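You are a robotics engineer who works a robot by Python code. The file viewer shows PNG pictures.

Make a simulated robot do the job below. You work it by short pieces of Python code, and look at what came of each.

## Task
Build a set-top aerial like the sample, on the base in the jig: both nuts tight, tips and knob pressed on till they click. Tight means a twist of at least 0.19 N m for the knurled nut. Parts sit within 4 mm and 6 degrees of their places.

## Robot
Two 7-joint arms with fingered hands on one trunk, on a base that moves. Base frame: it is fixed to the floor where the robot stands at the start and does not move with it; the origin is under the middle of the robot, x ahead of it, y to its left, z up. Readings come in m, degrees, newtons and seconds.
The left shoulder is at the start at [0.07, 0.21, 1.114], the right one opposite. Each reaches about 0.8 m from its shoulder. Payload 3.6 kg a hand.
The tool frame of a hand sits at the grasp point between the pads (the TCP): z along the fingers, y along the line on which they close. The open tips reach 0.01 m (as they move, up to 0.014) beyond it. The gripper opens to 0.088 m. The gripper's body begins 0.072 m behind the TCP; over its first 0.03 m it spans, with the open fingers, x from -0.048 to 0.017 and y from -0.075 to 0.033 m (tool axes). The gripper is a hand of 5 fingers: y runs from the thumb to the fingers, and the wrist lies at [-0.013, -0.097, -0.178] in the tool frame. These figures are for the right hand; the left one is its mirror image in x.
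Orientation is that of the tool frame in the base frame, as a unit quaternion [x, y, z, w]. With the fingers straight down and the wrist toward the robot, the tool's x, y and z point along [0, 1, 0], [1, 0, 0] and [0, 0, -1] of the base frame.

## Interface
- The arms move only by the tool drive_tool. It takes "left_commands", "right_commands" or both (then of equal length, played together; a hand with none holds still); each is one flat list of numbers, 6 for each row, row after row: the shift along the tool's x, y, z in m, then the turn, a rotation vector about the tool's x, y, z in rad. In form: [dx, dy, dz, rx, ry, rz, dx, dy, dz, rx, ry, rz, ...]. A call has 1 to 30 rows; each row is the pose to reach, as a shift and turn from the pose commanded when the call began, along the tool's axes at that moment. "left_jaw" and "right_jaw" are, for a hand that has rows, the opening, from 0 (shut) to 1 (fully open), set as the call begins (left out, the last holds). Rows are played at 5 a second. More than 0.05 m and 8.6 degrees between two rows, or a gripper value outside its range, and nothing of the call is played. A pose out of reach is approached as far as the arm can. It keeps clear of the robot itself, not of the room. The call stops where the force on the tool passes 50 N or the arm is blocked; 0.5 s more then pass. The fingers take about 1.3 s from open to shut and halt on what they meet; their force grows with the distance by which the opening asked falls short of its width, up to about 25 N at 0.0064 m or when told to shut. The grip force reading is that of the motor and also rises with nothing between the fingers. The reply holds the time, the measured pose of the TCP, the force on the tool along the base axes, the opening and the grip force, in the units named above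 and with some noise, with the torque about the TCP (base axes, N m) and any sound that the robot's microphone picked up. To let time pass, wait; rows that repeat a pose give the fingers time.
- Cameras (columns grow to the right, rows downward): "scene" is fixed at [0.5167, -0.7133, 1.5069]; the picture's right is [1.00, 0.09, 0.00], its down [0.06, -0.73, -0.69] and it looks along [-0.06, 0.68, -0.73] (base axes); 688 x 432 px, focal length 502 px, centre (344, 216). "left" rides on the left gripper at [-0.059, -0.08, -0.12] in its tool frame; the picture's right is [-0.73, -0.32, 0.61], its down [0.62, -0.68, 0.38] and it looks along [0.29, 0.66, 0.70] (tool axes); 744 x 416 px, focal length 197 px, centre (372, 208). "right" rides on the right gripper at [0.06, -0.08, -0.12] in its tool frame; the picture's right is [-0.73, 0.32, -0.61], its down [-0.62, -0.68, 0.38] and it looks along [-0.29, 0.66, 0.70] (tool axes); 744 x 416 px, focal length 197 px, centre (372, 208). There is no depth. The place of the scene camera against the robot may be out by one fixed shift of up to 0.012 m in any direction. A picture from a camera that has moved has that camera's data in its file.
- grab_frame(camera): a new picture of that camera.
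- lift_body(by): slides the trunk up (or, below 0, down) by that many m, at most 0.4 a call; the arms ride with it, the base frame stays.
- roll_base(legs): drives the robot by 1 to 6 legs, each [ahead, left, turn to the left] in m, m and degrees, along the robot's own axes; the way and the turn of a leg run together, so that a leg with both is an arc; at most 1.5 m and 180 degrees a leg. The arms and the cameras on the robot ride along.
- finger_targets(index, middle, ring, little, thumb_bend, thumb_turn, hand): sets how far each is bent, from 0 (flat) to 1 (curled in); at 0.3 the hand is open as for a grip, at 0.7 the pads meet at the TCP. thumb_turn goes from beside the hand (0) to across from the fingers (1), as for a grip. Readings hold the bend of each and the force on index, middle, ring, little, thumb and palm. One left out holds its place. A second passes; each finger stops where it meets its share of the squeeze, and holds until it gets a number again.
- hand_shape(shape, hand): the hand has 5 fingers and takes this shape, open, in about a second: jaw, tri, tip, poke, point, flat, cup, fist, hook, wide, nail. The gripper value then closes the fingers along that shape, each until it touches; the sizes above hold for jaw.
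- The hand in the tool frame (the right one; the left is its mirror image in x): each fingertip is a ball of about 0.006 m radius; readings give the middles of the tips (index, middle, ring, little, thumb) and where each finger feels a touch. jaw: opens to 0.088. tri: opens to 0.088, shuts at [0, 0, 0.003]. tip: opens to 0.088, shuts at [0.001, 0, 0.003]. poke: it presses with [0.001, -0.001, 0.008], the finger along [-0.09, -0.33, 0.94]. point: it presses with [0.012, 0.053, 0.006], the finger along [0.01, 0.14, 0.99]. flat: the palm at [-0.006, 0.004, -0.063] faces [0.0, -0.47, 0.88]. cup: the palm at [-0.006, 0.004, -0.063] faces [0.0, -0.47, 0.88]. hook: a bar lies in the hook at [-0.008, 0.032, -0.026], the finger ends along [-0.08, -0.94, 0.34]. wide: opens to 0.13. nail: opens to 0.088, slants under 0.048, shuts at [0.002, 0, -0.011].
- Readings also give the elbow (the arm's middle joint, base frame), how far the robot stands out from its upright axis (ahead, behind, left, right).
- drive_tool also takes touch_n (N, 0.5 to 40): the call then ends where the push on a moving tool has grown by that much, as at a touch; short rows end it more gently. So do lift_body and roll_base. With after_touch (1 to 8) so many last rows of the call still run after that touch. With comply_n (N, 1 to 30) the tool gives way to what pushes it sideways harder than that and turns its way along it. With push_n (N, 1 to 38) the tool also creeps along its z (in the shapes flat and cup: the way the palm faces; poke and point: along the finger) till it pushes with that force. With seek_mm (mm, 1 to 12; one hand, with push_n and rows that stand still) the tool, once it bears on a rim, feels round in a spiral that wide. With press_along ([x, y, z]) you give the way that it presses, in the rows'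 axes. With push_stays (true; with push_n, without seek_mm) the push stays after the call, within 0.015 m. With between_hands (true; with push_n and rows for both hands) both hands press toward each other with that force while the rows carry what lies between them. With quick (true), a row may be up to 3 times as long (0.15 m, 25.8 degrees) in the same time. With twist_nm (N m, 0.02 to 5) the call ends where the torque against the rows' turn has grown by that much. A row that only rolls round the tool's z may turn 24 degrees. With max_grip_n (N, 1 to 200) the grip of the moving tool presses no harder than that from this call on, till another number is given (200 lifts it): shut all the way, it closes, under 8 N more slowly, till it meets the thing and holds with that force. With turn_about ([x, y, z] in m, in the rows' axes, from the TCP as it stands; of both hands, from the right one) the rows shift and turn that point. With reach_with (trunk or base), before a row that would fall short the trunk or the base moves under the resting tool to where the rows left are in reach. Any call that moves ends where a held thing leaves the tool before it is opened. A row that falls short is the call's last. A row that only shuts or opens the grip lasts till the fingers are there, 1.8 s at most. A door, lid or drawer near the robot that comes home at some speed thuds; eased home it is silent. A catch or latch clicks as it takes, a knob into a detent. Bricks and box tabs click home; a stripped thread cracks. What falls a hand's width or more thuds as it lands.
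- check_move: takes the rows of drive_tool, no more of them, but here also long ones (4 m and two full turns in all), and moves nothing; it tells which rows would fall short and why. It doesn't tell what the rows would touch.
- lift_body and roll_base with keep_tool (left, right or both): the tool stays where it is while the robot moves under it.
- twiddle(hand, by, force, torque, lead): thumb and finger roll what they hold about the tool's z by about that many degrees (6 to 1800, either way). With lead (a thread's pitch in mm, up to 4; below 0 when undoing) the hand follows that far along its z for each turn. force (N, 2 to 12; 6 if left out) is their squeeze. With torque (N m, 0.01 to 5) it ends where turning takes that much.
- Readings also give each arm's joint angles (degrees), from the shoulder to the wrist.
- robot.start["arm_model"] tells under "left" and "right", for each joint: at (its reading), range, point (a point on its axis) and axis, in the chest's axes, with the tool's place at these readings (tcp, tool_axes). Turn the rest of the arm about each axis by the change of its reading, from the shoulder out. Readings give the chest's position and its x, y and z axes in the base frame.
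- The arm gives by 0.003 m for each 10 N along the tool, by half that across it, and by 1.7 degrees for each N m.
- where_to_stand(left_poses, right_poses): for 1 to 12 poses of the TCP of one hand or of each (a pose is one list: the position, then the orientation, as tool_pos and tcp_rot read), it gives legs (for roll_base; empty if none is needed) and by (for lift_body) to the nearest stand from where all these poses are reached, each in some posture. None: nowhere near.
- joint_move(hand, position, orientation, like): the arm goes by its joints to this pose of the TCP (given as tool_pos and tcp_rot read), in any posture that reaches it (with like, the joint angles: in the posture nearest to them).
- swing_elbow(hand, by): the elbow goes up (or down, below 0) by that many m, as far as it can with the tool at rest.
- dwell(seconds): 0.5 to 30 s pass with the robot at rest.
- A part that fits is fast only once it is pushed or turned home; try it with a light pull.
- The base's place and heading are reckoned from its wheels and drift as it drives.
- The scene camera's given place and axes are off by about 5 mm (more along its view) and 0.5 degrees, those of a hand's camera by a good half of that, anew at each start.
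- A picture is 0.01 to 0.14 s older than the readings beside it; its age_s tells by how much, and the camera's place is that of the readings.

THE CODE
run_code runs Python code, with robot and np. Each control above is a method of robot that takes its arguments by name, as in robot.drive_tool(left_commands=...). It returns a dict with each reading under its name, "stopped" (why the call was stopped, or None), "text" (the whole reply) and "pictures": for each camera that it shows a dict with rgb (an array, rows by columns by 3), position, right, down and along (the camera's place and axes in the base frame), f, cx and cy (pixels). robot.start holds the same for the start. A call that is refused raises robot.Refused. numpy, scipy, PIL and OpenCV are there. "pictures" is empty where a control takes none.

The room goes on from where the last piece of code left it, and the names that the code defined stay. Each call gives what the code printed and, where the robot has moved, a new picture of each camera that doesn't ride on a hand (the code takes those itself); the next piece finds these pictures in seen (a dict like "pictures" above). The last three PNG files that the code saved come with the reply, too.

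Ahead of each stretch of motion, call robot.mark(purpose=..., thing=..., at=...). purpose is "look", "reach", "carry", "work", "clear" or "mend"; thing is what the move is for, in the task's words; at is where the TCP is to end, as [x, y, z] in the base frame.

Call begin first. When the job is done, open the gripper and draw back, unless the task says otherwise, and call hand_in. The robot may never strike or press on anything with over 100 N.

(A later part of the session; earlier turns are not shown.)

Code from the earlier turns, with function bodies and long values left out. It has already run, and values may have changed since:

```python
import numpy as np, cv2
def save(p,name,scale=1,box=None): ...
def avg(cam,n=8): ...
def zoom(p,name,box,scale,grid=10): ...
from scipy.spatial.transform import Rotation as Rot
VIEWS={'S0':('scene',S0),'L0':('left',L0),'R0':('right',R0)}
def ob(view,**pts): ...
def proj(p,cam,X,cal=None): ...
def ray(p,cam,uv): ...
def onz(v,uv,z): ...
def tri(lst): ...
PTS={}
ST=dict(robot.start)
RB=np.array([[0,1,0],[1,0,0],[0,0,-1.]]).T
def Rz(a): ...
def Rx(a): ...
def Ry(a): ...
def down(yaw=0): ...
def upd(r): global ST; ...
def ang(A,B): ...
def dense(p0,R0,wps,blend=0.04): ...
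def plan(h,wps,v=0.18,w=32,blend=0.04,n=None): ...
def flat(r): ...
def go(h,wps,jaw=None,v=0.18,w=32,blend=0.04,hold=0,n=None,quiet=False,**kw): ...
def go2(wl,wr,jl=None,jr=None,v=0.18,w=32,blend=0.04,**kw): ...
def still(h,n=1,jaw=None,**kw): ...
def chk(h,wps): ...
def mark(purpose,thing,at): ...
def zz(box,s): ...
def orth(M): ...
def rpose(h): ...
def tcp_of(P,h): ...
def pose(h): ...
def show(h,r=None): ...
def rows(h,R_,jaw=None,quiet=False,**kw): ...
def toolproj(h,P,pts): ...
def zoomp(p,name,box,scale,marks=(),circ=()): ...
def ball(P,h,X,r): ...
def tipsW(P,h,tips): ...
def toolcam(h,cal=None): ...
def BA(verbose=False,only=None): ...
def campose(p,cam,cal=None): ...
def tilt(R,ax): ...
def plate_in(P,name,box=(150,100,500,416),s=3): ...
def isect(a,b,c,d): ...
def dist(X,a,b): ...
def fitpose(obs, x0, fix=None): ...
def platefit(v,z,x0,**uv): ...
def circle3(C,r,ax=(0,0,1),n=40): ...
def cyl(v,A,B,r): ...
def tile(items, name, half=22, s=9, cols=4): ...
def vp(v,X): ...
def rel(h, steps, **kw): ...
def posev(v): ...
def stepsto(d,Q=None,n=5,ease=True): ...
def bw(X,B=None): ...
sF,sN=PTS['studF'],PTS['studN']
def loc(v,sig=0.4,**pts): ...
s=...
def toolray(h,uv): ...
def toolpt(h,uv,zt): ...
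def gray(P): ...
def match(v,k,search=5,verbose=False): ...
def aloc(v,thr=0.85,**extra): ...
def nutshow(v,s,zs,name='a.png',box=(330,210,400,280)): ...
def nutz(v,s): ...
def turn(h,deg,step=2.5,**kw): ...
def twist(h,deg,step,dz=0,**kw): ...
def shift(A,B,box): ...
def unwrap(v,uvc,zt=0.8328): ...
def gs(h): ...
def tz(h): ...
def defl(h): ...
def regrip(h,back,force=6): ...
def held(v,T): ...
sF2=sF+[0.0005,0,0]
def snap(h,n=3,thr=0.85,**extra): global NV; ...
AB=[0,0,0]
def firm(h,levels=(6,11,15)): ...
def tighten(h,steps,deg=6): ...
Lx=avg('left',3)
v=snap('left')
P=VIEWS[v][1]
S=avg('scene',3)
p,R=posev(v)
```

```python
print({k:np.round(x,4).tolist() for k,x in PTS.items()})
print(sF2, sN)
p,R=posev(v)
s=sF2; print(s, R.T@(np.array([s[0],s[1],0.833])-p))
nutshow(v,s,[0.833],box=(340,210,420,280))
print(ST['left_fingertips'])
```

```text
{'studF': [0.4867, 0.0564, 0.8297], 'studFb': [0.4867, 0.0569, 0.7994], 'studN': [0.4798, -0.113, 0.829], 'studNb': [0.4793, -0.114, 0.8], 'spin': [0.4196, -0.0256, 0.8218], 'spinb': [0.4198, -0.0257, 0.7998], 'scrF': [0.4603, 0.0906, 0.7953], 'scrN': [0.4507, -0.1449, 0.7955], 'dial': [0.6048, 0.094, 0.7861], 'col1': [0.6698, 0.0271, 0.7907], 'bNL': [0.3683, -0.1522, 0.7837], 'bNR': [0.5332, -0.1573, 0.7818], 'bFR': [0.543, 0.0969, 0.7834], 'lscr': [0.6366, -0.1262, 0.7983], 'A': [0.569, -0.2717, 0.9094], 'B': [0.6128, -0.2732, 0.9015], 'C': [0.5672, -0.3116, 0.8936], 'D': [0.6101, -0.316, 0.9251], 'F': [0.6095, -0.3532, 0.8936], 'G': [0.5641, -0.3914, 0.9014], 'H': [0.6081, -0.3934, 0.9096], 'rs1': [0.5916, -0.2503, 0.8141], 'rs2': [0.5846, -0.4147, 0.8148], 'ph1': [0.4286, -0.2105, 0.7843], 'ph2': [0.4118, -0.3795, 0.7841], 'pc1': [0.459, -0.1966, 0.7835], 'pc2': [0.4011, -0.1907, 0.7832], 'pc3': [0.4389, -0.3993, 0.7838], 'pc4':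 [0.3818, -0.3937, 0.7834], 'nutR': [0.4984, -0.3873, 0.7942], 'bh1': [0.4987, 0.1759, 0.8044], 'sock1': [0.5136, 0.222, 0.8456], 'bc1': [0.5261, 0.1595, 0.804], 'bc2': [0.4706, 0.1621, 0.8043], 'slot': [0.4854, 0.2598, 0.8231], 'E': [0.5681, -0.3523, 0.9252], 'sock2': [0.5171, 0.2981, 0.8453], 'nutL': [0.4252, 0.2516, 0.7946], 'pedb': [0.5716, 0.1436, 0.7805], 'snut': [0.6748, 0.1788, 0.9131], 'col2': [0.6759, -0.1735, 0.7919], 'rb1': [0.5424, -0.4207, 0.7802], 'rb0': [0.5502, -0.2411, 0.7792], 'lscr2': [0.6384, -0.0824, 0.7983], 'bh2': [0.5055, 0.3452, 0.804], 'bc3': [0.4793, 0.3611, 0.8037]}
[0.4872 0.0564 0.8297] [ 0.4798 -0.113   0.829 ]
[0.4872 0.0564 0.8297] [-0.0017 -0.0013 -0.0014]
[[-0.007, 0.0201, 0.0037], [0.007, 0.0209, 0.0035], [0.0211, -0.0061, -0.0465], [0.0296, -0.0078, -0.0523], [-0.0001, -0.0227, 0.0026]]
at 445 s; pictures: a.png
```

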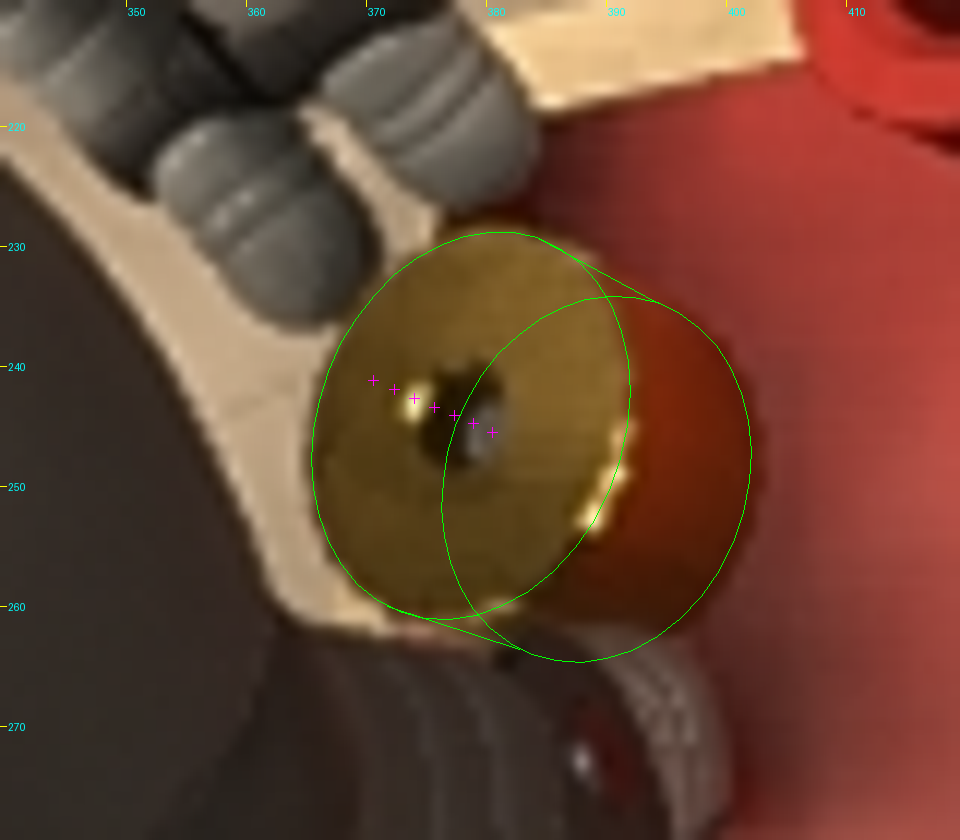

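```python
mark('work','far knurled nut',[0.4872,0.0564,0.8305])
rows('left',[[-0.0007,-0.0008,0.0005,0,0,0],[-0.0013,-0.0015,0.001,0,0,0]])
v=snap('left'); p,R=posev(v); print(R.T@(np.array([s[0],s[1],0.833])-p))
nutshow(v,s,[0.833],box=(340,210,420,280))
```

```text
left t 445.6 p [0.4859 0.0577 0.8306] rd-p [0.3 0.9 1.2] yaw,rx,ry [27.73  0.11 -0.09] F [0.8, 0.6, -0.4] T [0.02, 0.04, 0.03] open 0.0297 grip 0.1 [0.0, 0.0, 0.1, 0.1, 0.1, 0.1] q [108.3, 12.1, -130.0, 111.4, 62.3, -73.6, 134.8]
  > left joints allow a turn about the tool's z of: [80.0, -80.0]
{'lscr2': 0.88, 'dial': 0.99}
loc L108 dv [ 0.3 -1.  -0.1] [ 0.06 -0.    0.04] res [ 0.1  0.1 -0.1 -0.5] tcp [0.4869 0.0572 0.831 ]
[-0.0008 -0.0001 -0.002 ]
at 446 s; pictures: scene, a.png
```

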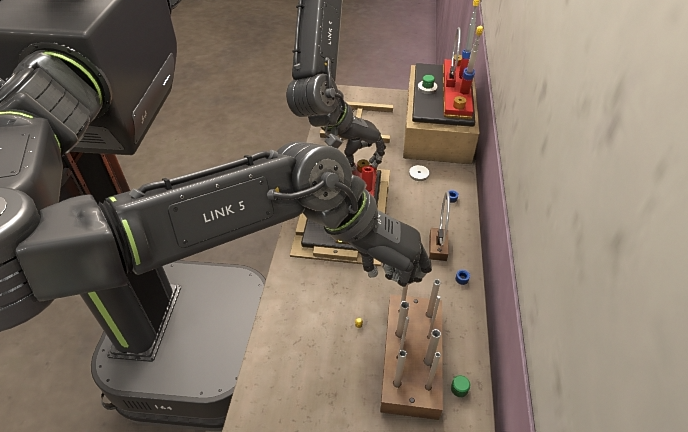

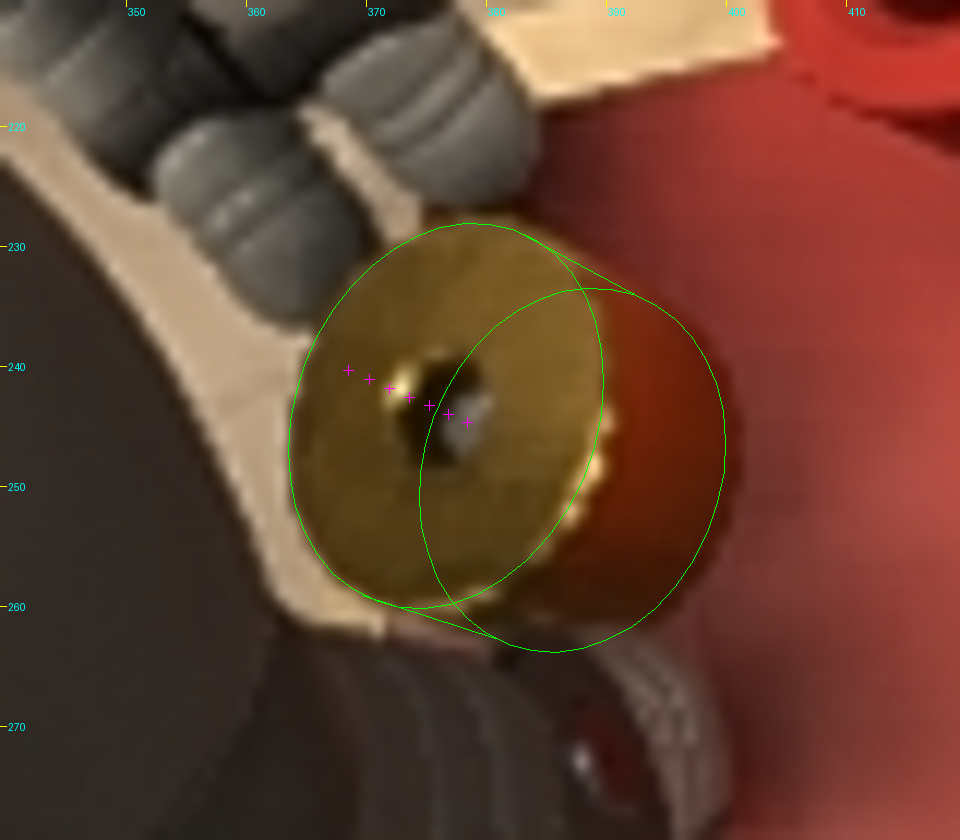

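```python
ok=firm('left'); print(ok)
zoom(avg('left',2),'a.png',(330,200,430,300),8)
```

```text
t 447.3 F [0.2, 1.6, 0.4] mean [0.44, 0.51, 0.03] T [-0.01, 0.02, -0.02] open 0.014 grip 5.9 [5.0, 2.4, 0.0, 0.1, 6.2, 0.1] [[-0.0074, 0.0124, 0.0045], [0.0062, 0.0128, 0.0028], [0.0015, -0.0171, 0.0028]] [[-0.0062, 0.0097, 0.0038], [0.0049, 0.0094, 0.0027], None, None, [-0.0008, -0.0129, 0.0031]]
t 448.0 F [-1.5, 1.4, 0.4] mean [-0.03, 0.96, 0.19] T [0.05, -0.01, -0.02] open 0.0142 grip 10.9 [7.0, 3.4, 0.1, 0.0, 10.9, 0.0] [[-0.0087, 0.0138, 0.0041], [0.0073, 0.0121, 0.0036], [0.0008, -0.0172, 0.002]] [[-0.007, 0.0087, 0.0041], [0.0059, 0.008, 0.0024], None, None, [-0.0012, -0.0126, 0.0018]]
t 448.7 F [0.1, 1.3, 0.1] mean [-0.45, 0.95, 0.07] T [0.02, -0.01, -0.01] open 0.0134 grip 15.3 [8.2, 5.7, 0.0, 0.1, 13.4, 0.0] [[-0.0084, 0.0127, 0.0038], [0.0075, 0.0114, 0.0028], [0.0011, -0.0164, 0.0011]] [[-0.0069, 0.0092, 0.0042], [0.0072, 0.0082, 0.0022], None, None, [-0.0014, -0.0135, 0.0024]]
True
at 449 s; pictures: scene, a.png
```

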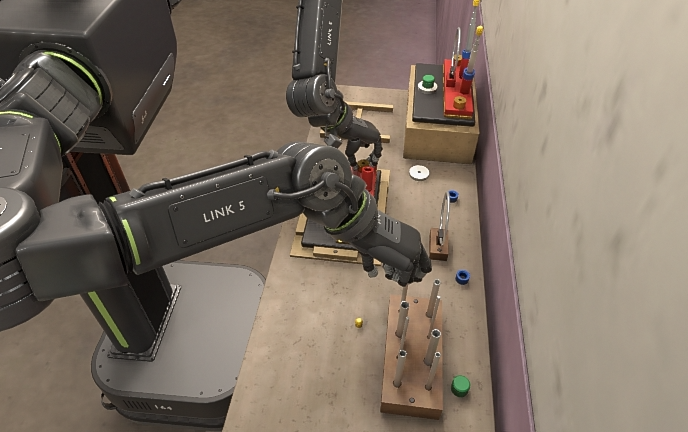

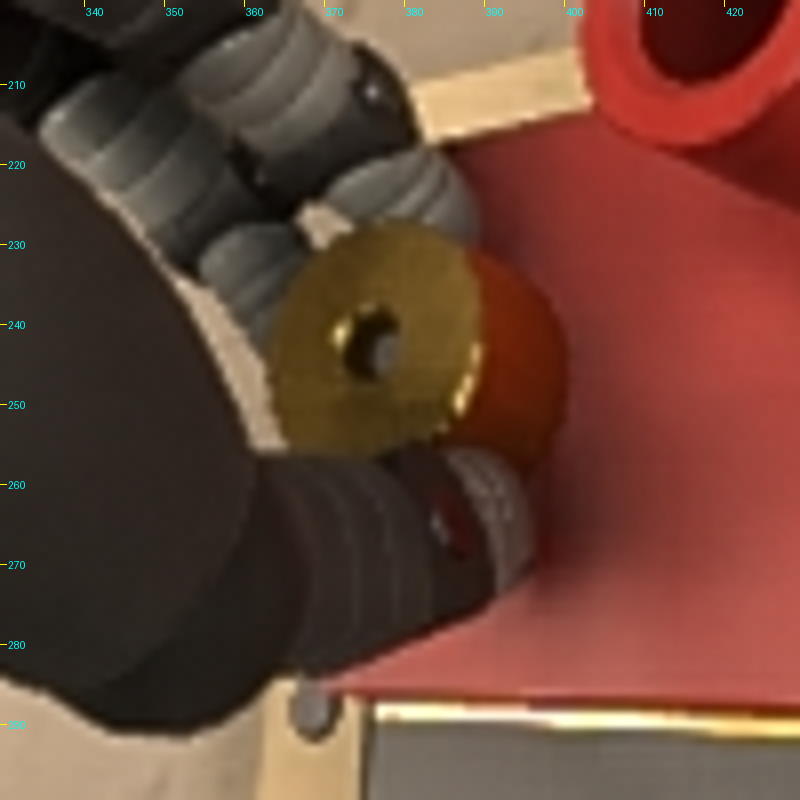

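```python
tighten('left',2,6)
```

```text
yaw 22.1 F [0.3, 3.3, 0.7] T [0.05, -0.05, -0.01] open 0.0133 [8.3, 6.7, 0.0, 0.0, 12.6, 0.0] [[-0.0079, 0.011, 0.0041], [0.0075, 0.0114, 0.0028], [-0.0001, -0.0147, 0.0011]] None []
defl -0.1
yaw 16.3 F [0.5, 4.5, -0.1] T [0.06, 0.0, 0.09] open 0.0123 [10.5, 9.3, 0.1, 0.0, 13.1, 0.0] [[-0.0079, 0.011, 0.0041], [0.0073, 0.01, 0.0024], [-0.0008, -0.0149, 0.0023]] None []
defl 0.5
at 451 s; pictures: scene
```

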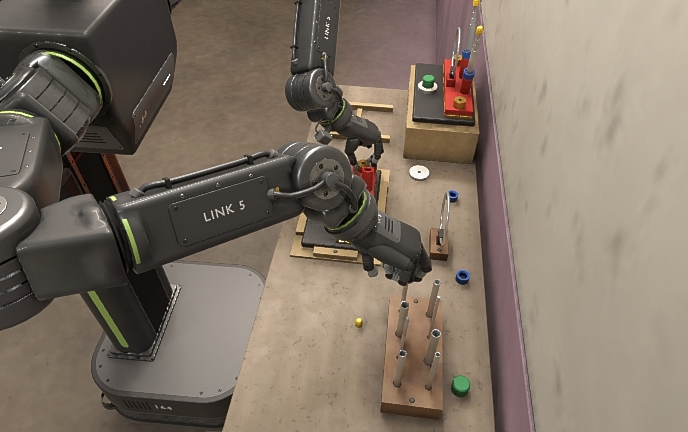

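```python
def tw2(h,deg,step=2.0,k=0.0004,**kw):
    p,R=pose(h); F=np.array(ST[h+'_wrist_force'],float); F[2]=0
    d=R.T@(F*k) if np.linalg.norm(F)>1.5 else np.zeros(3)
    n=int(np.ceil(abs(deg)/step))
    r=rows(h,[list(d*(i+1)/n)+[0,0,np.radians(deg)*(i+1)/n] for i in range(n)],quiet=True,**kw)
    p,R=pose(h); print('yaw',round(Rot.from_matrix(R@RB.T).as_euler('zxy',degrees=True)[0],1),'F',ST[h+'_wrist_force'],'T',ST[h+'_wrist_torque'],'open',ST[h+'_opening'],ST[h+'_finger forces'],np.array(ST[h+'_fingertips'])[[0,1,4]].tolist(),r['stopped'],'defl',round(defl(h),1),[l for l in r['text'].split('\n') if 'sound' in l or 'heard' in l])
    return r
r=tw2('left',6,twist_nm=0.25)
zoom(avg('left',2),'a.png',(330,200,430,300),8)
```

```text
yaw 10.3 F [-2.6, 2.6, 1.1] T [0.06, 0.0, 0.13] open 0.012 [8.7, 9.7, 0.1, 0.1, 14.4, 0.1] [[-0.0069, 0.0101, 0.0035], [0.007, 0.0101, 0.0028], [-0.0029, -0.0149, 0.0024]] None defl 2.9 []
at 452 s; pictures: scene, a.png
```

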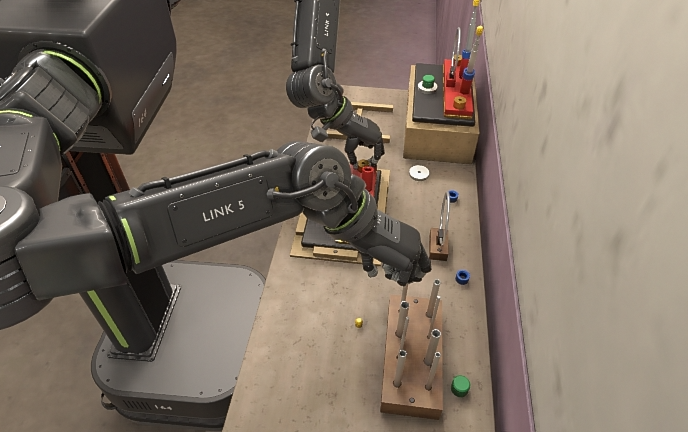

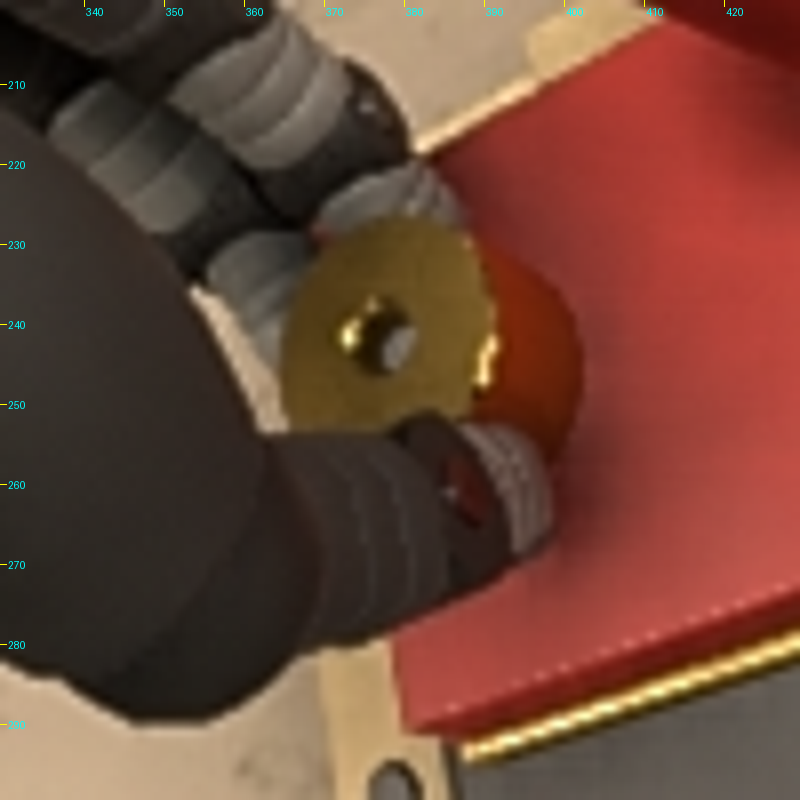

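```python
r=tw2('left',6,twist_nm=0.25,max_grip_n=18)
if tz('left')<0.22 and ST['left_opening']>0.0105 and np.hypot(*ST['left_wrist_force'][:2])<6: r=tw2('left',6,twist_nm=0.25)
zoom(avg('left',2),'a.png',(330,200,430,300),8)
```

```text
yaw 4.5 F [2.2, 0.7, 1.5] T [0.05, -0.14, 0.15] open 0.0095 [11.4, 9.1, 0.0, 0.0, 15.5, 0.1] [[-0.008, 0.0125, 0.0039], [0.007, 0.0101, 0.0028], [0.0007, -0.0137, 0.0017]] None defl -1.2 []
at 453 s; pictures: scene, a.png
```

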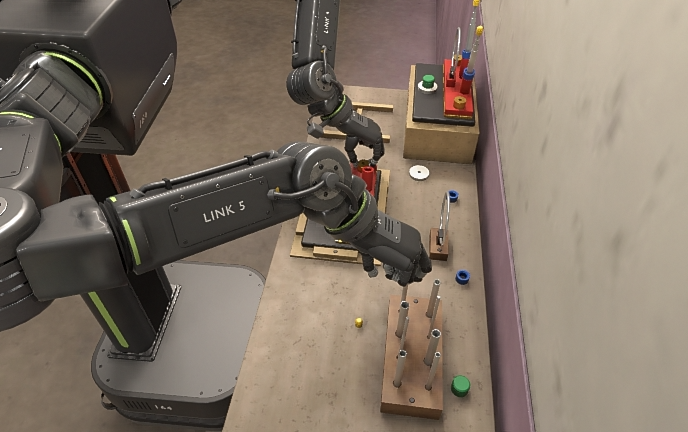

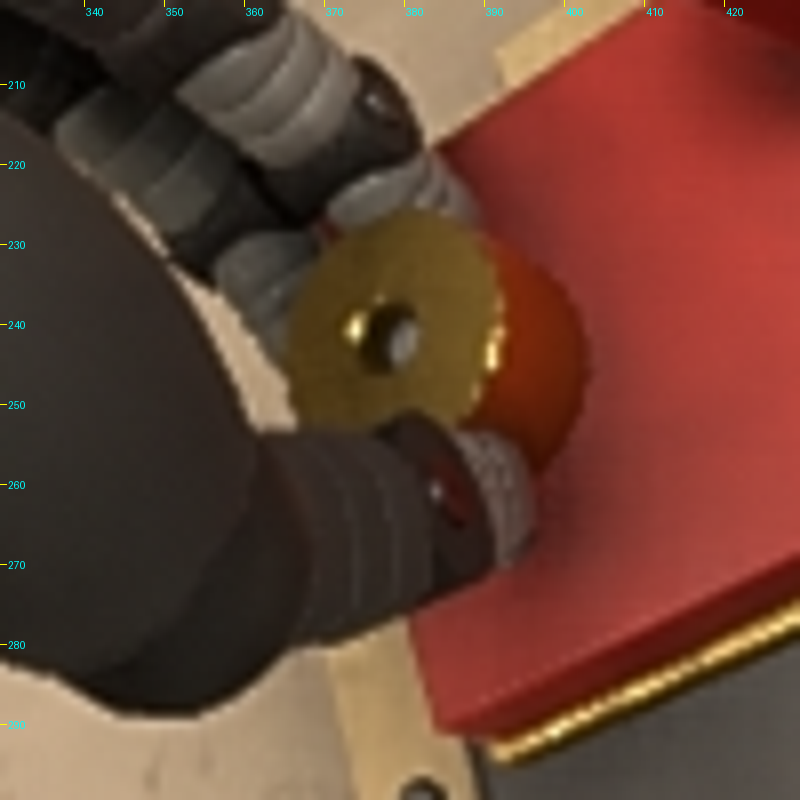

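```python
r=tw2('left',6,twist_nm=0.25)
zoom(avg('left',2),'a.png',(330,200,430,300),8)
```

```text
yaw -1.9 F [1.1, -1.4, 1.9] T [0.01, -0.08, 0.16] open 0.0092 [12.2, 6.7, 0.0, 0.1, 16.2, 0.0] [[-0.008, 0.0125, 0.0039], [0.007, 0.0101, 0.0028], [-0.001, -0.0138, 0.002]] None defl 0.5 []
at 454 s; pictures: scene, a.png
```

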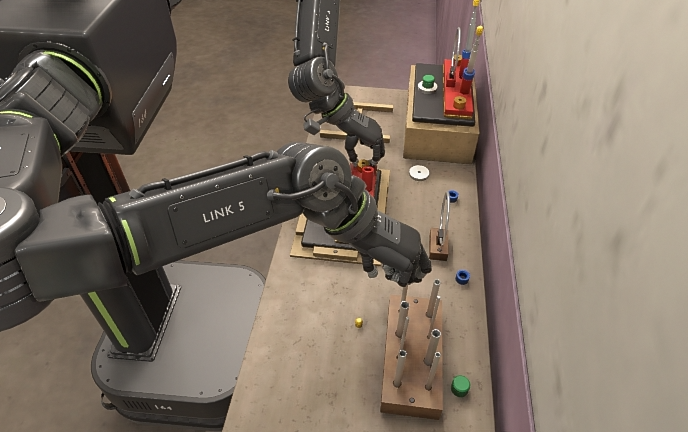

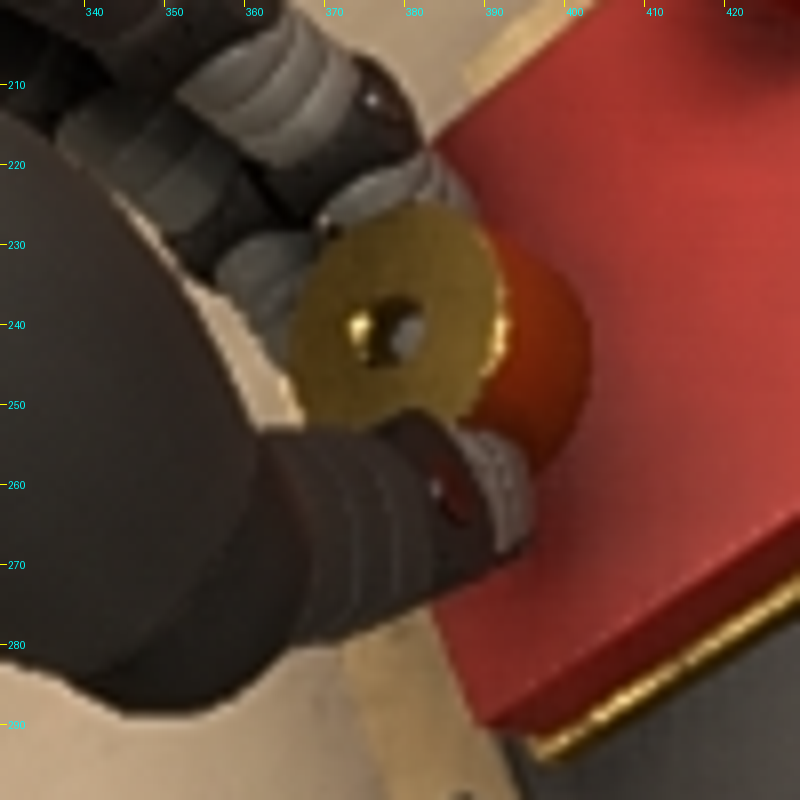

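```python
for i in range(2):
    r=tw2('left',6,twist_nm=0.25)
    if r['stopped'] or tz('left')>0.23 or ST['left_opening']<0.008 or np.hypot(*ST['left_wrist_force'][:2])>6: break
show('left',r)
zoom(avg('left',2),'a.png',(330,200,430,300),8)
```

```text
yaw -7.4 F [0.6, 0.0, 0.7] T [0.03, -0.09, 0.22] open 0.0092 [12.9, 6.1, 0.0, 0.0, 17.0, 0.0] [[-0.008, 0.0125, 0.0039], [0.0076, 0.009, 0.0034], [-0.001, -0.0138, 0.002]] None defl 0.8 []
yaw -13.4 F [0.0, 0.0, 1.4] T [0.06, -0.12, 0.27] open 0.0096 [11.4, 12.2, 0.0, 0.0, 17.6, 0.1] [[-0.0115, 0.0108, 0.0045], [0.0076, 0.009, 0.0034], [0.0001, -0.0147, 0.0027]] None defl -2.0 []
left t 456.2 p [0.488  0.0599 0.8313] rd-p [-0.7  2.  -0.6] yaw,rx,ry [-13.39   0.37  -0.54] F [0.0, 0.0, 1.4] T [0.06, -0.12, 0.27] open 0.0096 grip 17.6 [11.4, 12.2, 0.0, 0.0, 17.6, 0.1] q [103.1, 29.8, -125.6, 118.3, 41.7, -56.1, 97.2]
  > left joints allow a turn about the tool's z of: [40.0, -120.0]
at 456 s; pictures: scene, a.png
```

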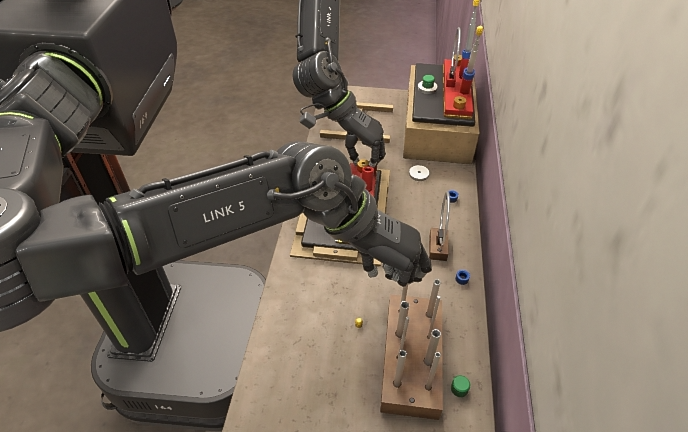

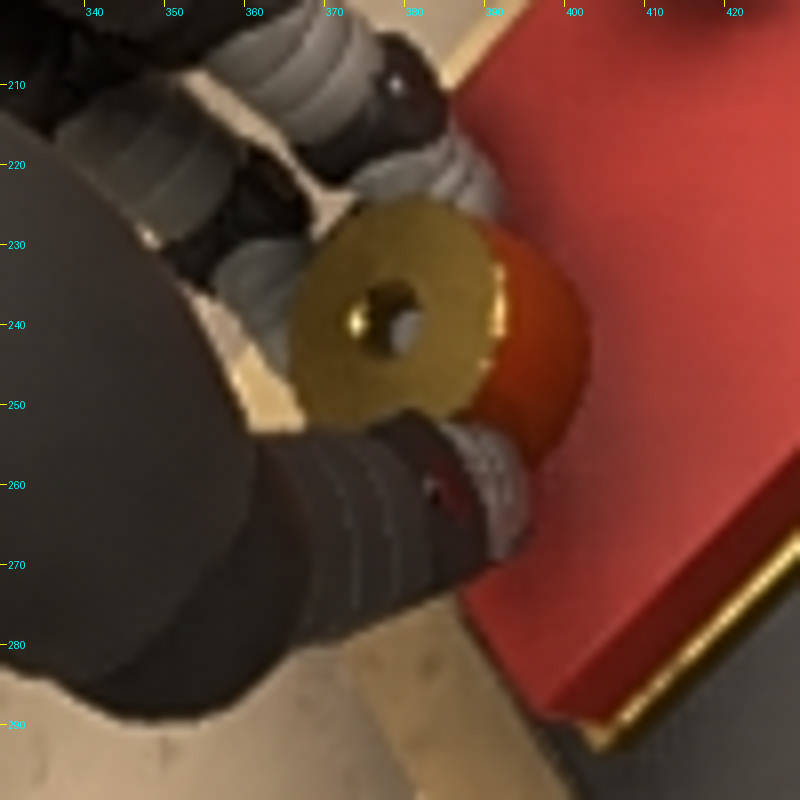

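```python
r=upd(robot.dwell(seconds=0.5)); gs('left'); print([l for l in r['text'].split('\n') if 'torque' in l or 'sound' in l])
```

```text
t 456.7 F [-0.7, -1.4, 0.6] mean [0.33, -0.4, 1.21] T [0.06, -0.07, 0.17] open 0.0096 grip 18.3 [12.0, 12.5, 0.1, 0.0, 17.4, 0.0] [[-0.0115, 0.0108, 0.0045], [0.0076, 0.009, 0.0034], [0.0001, -0.0147, 0.0027]] [[-0.0097, 0.0096, 0.0043], [0.0042, 0.0062, 0.0093], None, None, [-0.0005, -0.0121, 0.0019]]
['left_wrist_torque: [0.06, -0.07, 0.17]', 'right_wrist_torque: [0.05, -0.05, -0.01]']
at 457 s; pictures: scene
```

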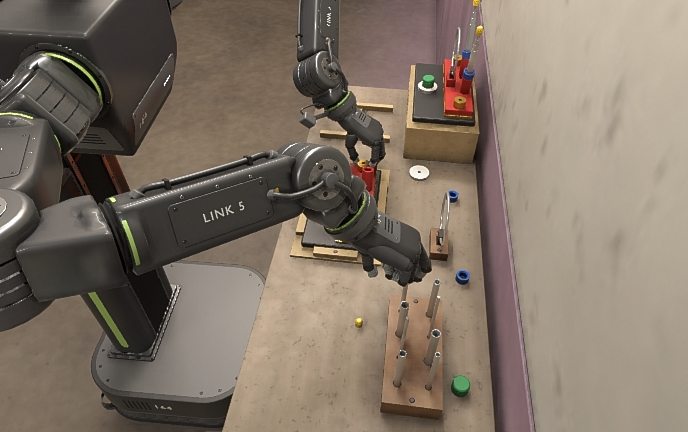

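```python
zoom(avg('left',2),'a.png',(280,120,480,320),5)
zoom(avg('scene',3),'b.png',(320,110,420,210),8)
```

```text
at 457 s; pictures: a.png, b.png
```

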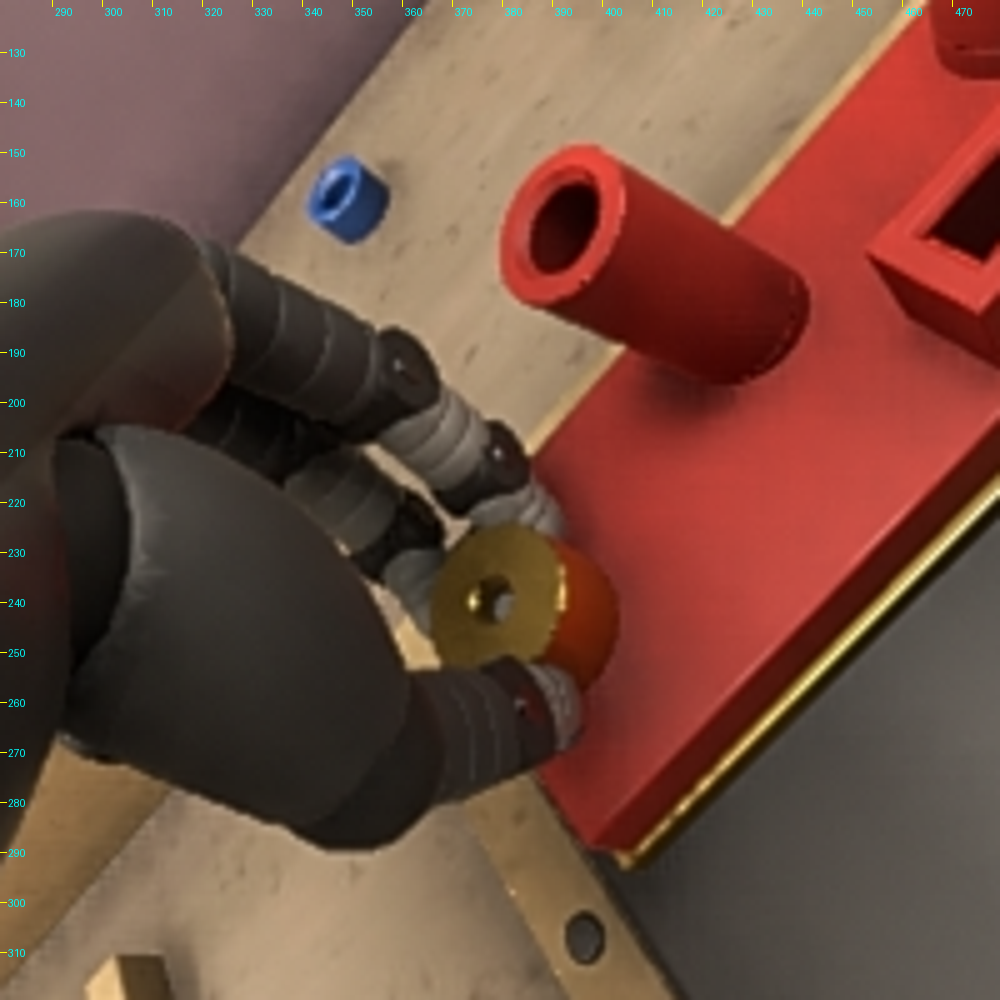

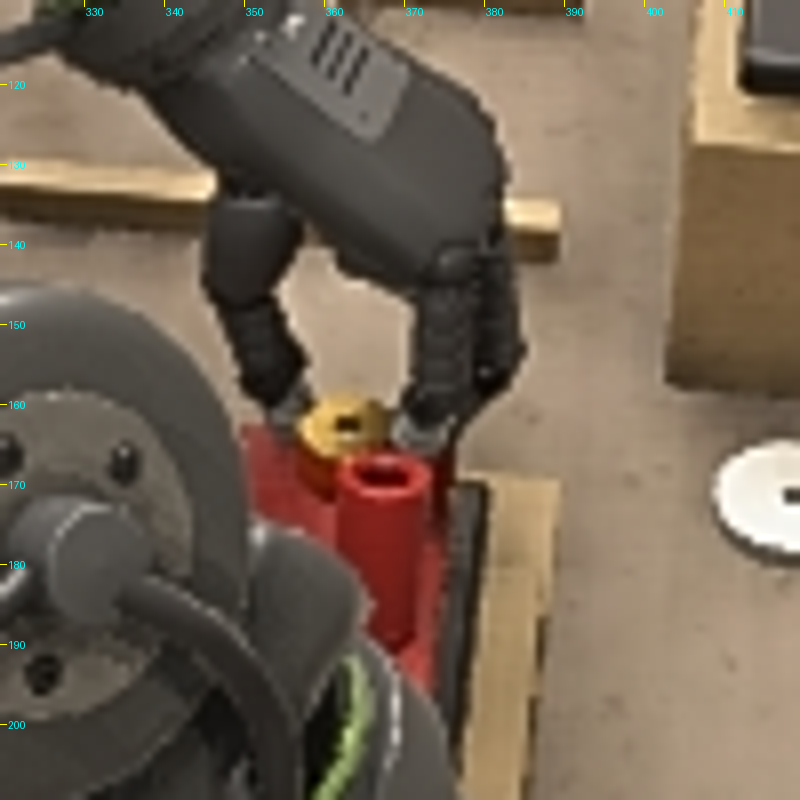

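```python
r=tw2('left',7,twist_nm=0.2)
r=upd(robot.dwell(seconds=0.5)); gs('left')
zoom(avg('left',2),'a.png',(330,200,430,300),8)
```

```text
yaw -21.1 F [7.2, -6.4, 1.2] T [-0.07, -0.04, -0.15] open 0.0029 [26.1, 0.1, 0.1, 0.1, 21.6, 0.0] [[-0.0032, 0.0077, 0.0042], [0.0119, 0.0031, 0.002], [0.0111, 0.0023, -0.0026]] None defl -6.8 []
t 458.5 F [6.4, -7.6, 1.0] mean [7.02, -6.69, 1.11] T [-0.1, 0.0, -0.15] open 0.0029 grip 17.9 [26.4, 0.0, 0.0, 0.0, 21.5, 0.0] [[-0.0032, 0.0077, 0.0042], [0.0119, 0.0031, 0.002], [0.0111, 0.0023, -0.0026]] [[-0.0039, 0.0074, 0.0046], None, None, None, [0.0109, -0.0004, -0.0015]]
at 458 s; pictures: scene, a.png
```

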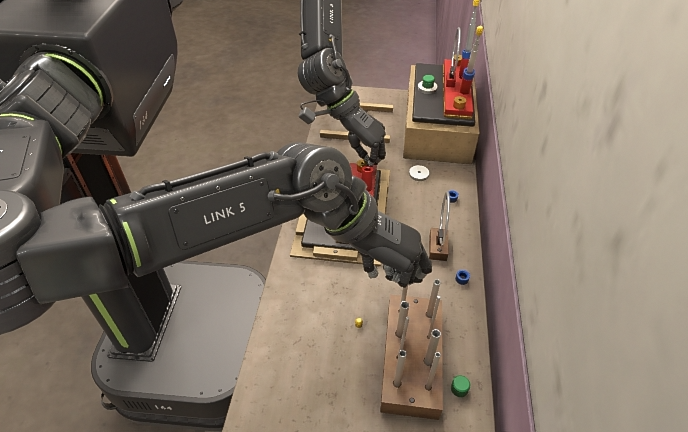

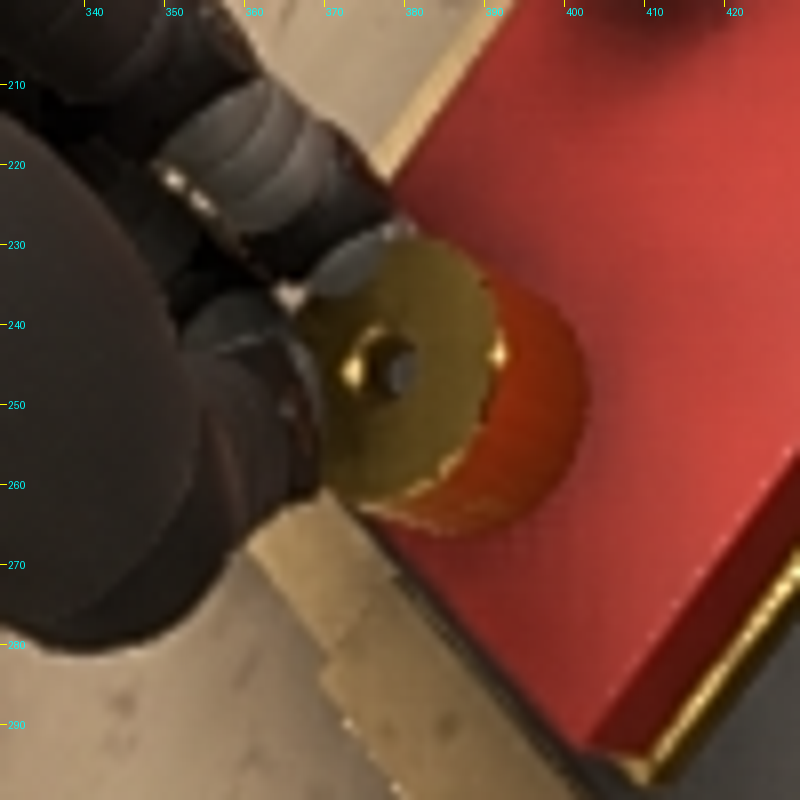

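```python
mark('mend','far knurled nut',[0.4872,0.0564,0.852])
rows('left',[[0.001,0.003,0,0,0,0],[0.003,0.006,-0.001,0,0,0],[0.005,0.009,-0.005,0,0,0],[0.005,0.009,-0.013,0,0,0],[0.005,0.009,-0.020,0,0,0]],max_grip_n=1.5)
gs('left')
zoom(avg('left',2),'a.png',(330,200,430,300),8)
```

```text
left t 460.2 p [0.4982 0.0615 0.849 ] rd-p [-0.7  0.6  0.7] yaw,rx,ry [-21.04   0.04  -0.18] F [0.2, 0.6, -0.7] T [-0.02, -0.01, 0.0] open 0.0001 grip 1.7 [0.1, 0.0, 0.0, 0.1, 0.1, 0.0] q [107.0, 31.5, -126.9, 116.8, 46.2, -47.5, 87.1]
STOPPED stopped in row 5 (left hand): the held thing left the tool; the commanded pose is now the measured one
  > left joints allow a turn about the tool's z of: [30.0, -120.0]
  > stopped in row 5 (left hand): the held thing left the tool; the commanded pose is now the measured one
t 460.2 F [0.2, 0.6, -0.7] mean [7.02, -6.69, 1.11] T [-0.02, -0.01, 0.0] open 0.0001 grip 1.7 [0.1, 0.0, 0.0, 0.1, 0.1, 0.0] [[-0.007, 0.0008, 0.0033], [0.0061, 0.004, 0.0032], [0.0011, -0.0054, 0.0017]] [[-0.0039, 0.0074, 0.0046], None, None, None, [0.0109, -0.0004, -0.0015]]
at 460 s; pictures: scene, a.png
```

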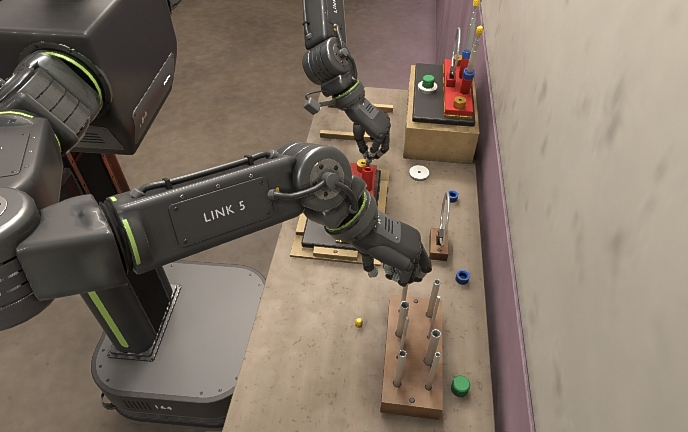

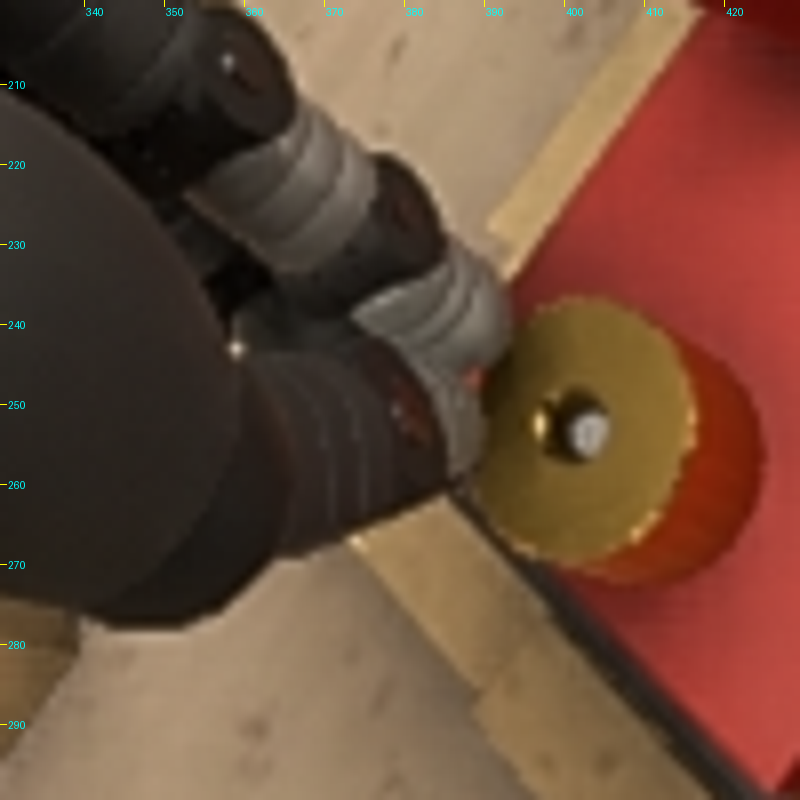

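```python
mark('mend','far knurled nut',[0.4872,0.0564,0.8305])
go('left',[(np.array([0.4872,0.0575,0.845]),down(22))],jaw=0.032/0.088,max_grip_n=6)
v=snap('left'); p,R=posev(v); print(R.T@(np.array([s[0],s[1],0.833])-p))
nutshow(v,s,[0.833],box=(350,215,430,285))
```

```text
left t 462.6 p [0.4862 0.0576 0.8451] rd-p [0.4 1.7 0.4] yaw,rx,ry [22.06 -0.15  0.11] F [-0.6, 0.0, -0.2] T [0.0, 0.0, 0.01] open 0.0299 grip 0.0 [0.0, 0.1, 0.1, 0.1, 0.1, 0.0] q [108.0, 16.3, -127.2, 113.9, 59.1, -73.6, 128.6]
  > left joints allow a turn about the tool's z of: [70.0, -80.0]
{'lscr': 0.86, 'lscr2': 0.89, 'dial': 0.99}
loc L109 dv [ 0.8 -1.  -0.1] [0.05 0.02 0.02] res [-0.1  0.1  0.2 -0.   0.  -0.3] tcp [0.4871 0.0565 0.845 ]
[-0.0001  0.0001  0.012 ]
at 463 s; pictures: scene, a.png
```

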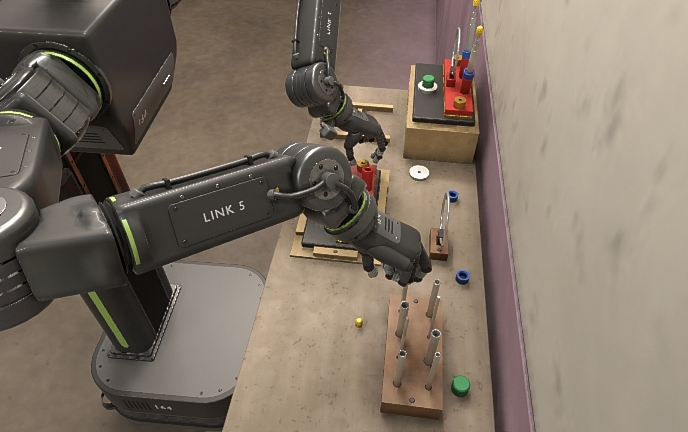

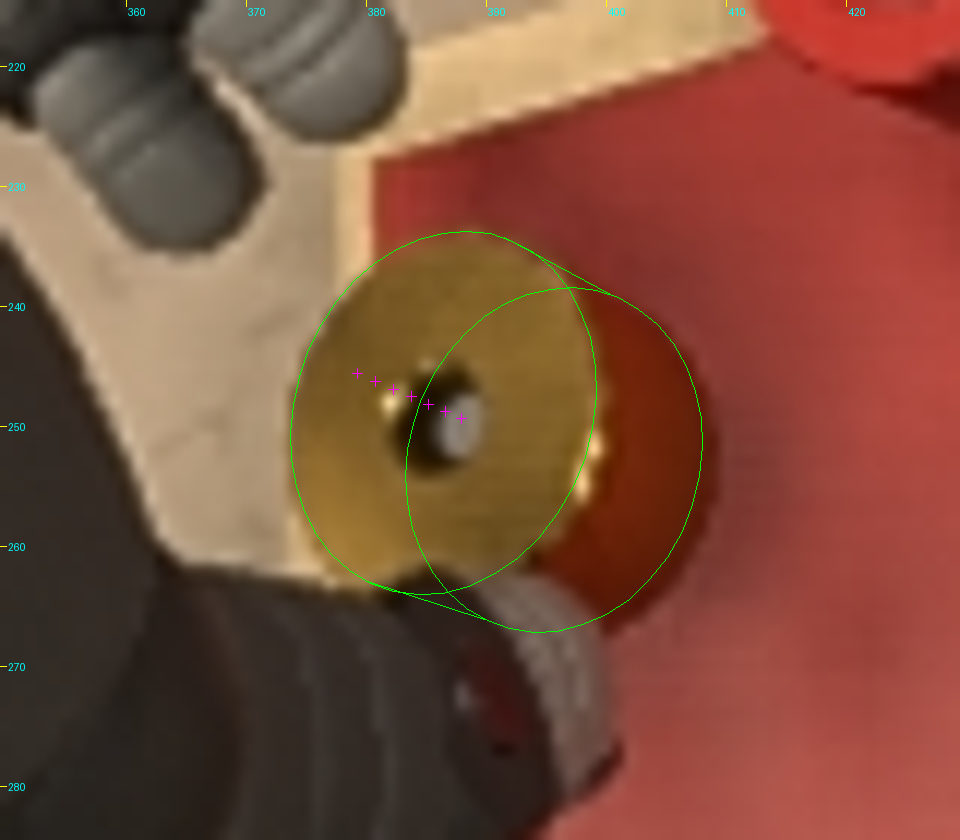

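```python
rows('left',[[0,-0.0002,0.004,0,0,0],[0,-0.0004,0.009,0,0,0],[0,-0.0005,0.013,0,0,0],[0,-0.0005,0.0155,0,0,0]],touch_n=3)
v=snap('left'); p,R=posev(v); d=R.T@(np.array([s[0],s[1],0.833])-p); print(d)
nutshow(v,s,[0.833],box=(340,210,420,280))
if abs(d[0]+0.0003)<0.001 and abs(d[1]-0.0003)<0.0015: print(firm('left'))
```

```text
left t 464.4 p [0.4858 0.0564 0.8296] rd-p [1.  1.2 1.2] yaw,rx,ry [21.82 -0.26  0.04] F [0.1, -0.7, 2.0] T [0.01, -0.02, 0.02] open 0.0299 grip 0.0 [0.0, 0.0, 0.1, 0.1, 0.1, 0.0] q [105.9, 15.8, -127.9, 113.0, 57.0, -73.4, 129.7]
  > left joints allow a turn about the tool's z of: [70.0, -80.0]
{'lscr': 0.88, 'lscr2': 0.87, 'dial': 0.98}
loc L110 dv [ 0.3 -0.3  0. ] [ 0.01 -0.01  0.03] res [-0.2 -0.   0.5  0.1 -0.2 -0.2] tcp [0.4861 0.0561 0.8295]
[-0.0002  0.0011 -0.0035]
t 466.0 F [1.8, -1.4, 2.7] mean [0.29, -1.09, 2.54] T [-0.06, 0.11, 0.02] open 0.0108 grip 5.9 [1.9, 1.5, 0.1, 0.0, 7.8, 0.0] [[-0.0066, 0.0099, 0.003], [0.0065, 0.0122, 0.0042], [-0.0025, -0.0127, 0.0033]] [[-0.0057, 0.0086, 0.0027], [0.0046, 0.0096, 0.0087], None, None, [-0.0029, -0.0125, 0.0027]]
False
at 466 s; pictures: scene, a.png
```

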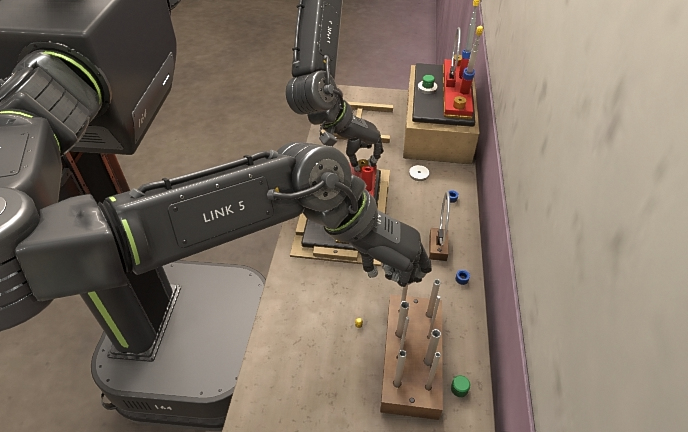

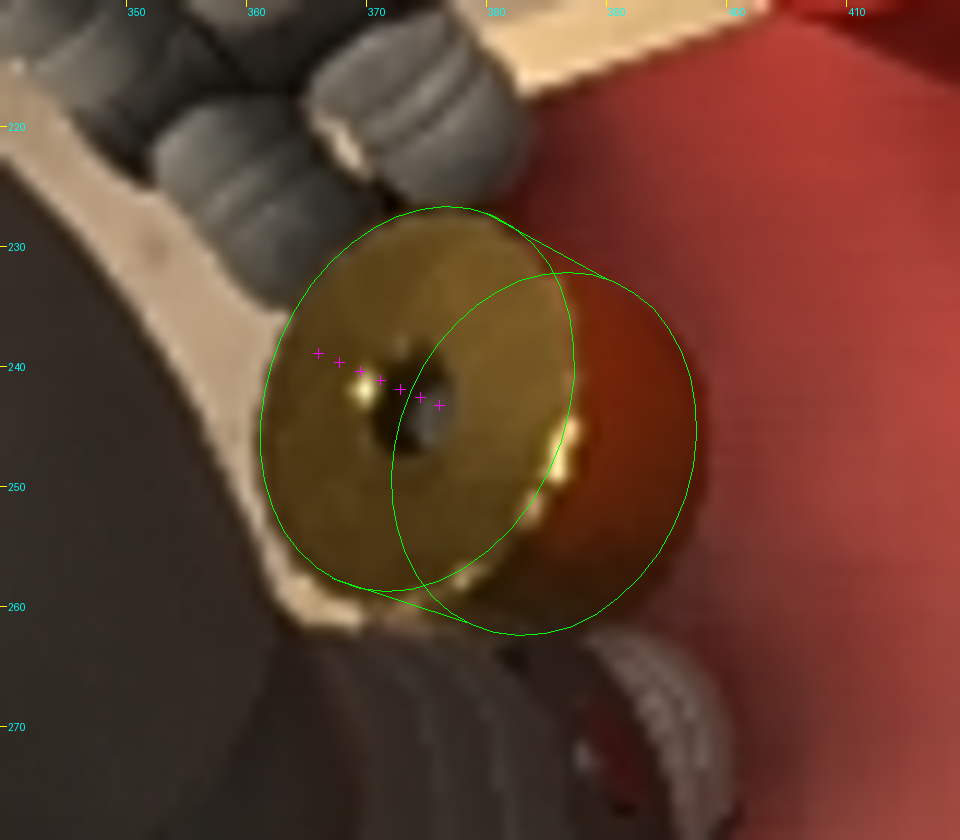

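```python
rows('left',[[0,0,-0.0005,0,0,0],[0,0,-0.001,0,0,0],[0,0.0003,-0.002,0,0,np.radians(-3)],[0,0.0005,-0.0022,0,0,np.radians(-6)]],jaw=0.031/0.088)
v=snap('left'); p,R=posev(v); d=R.T@(np.array([s[0],s[1],0.833])-p); print(d)
nutshow(v,s,[0.833],box=(340,210,420,280))
```

```text
left t 468.5 p [0.4861 0.058  0.8311] rd-p [-0.3  1.  -0.5] yaw,rx,ry [27.89  0.   -0.  ] F [0.3, 0.4, -0.5] T [0.03, -0.01, 0.07] open 0.0282 grip 0.1 [0.1, 0.0, 0.1, 0.0, 0.0, 0.0] q [108.3, 12.3, -130.1, 111.5, 62.3, -73.4, 135.1]
  > left joints allow a turn about the tool's z of: [80.0, -80.0]
{'lscr2': 0.88, 'dial': 0.98}
loc L111 dv [ 0.6 -0.6 -1.2] [0.06 0.03 0.03] res [ 0.2  0.  -0.1 -0.2] tcp [0.4862 0.0566 0.8318]
[-0.0006  0.0008 -0.0012]
at 469 s; pictures: scene, a.png
```

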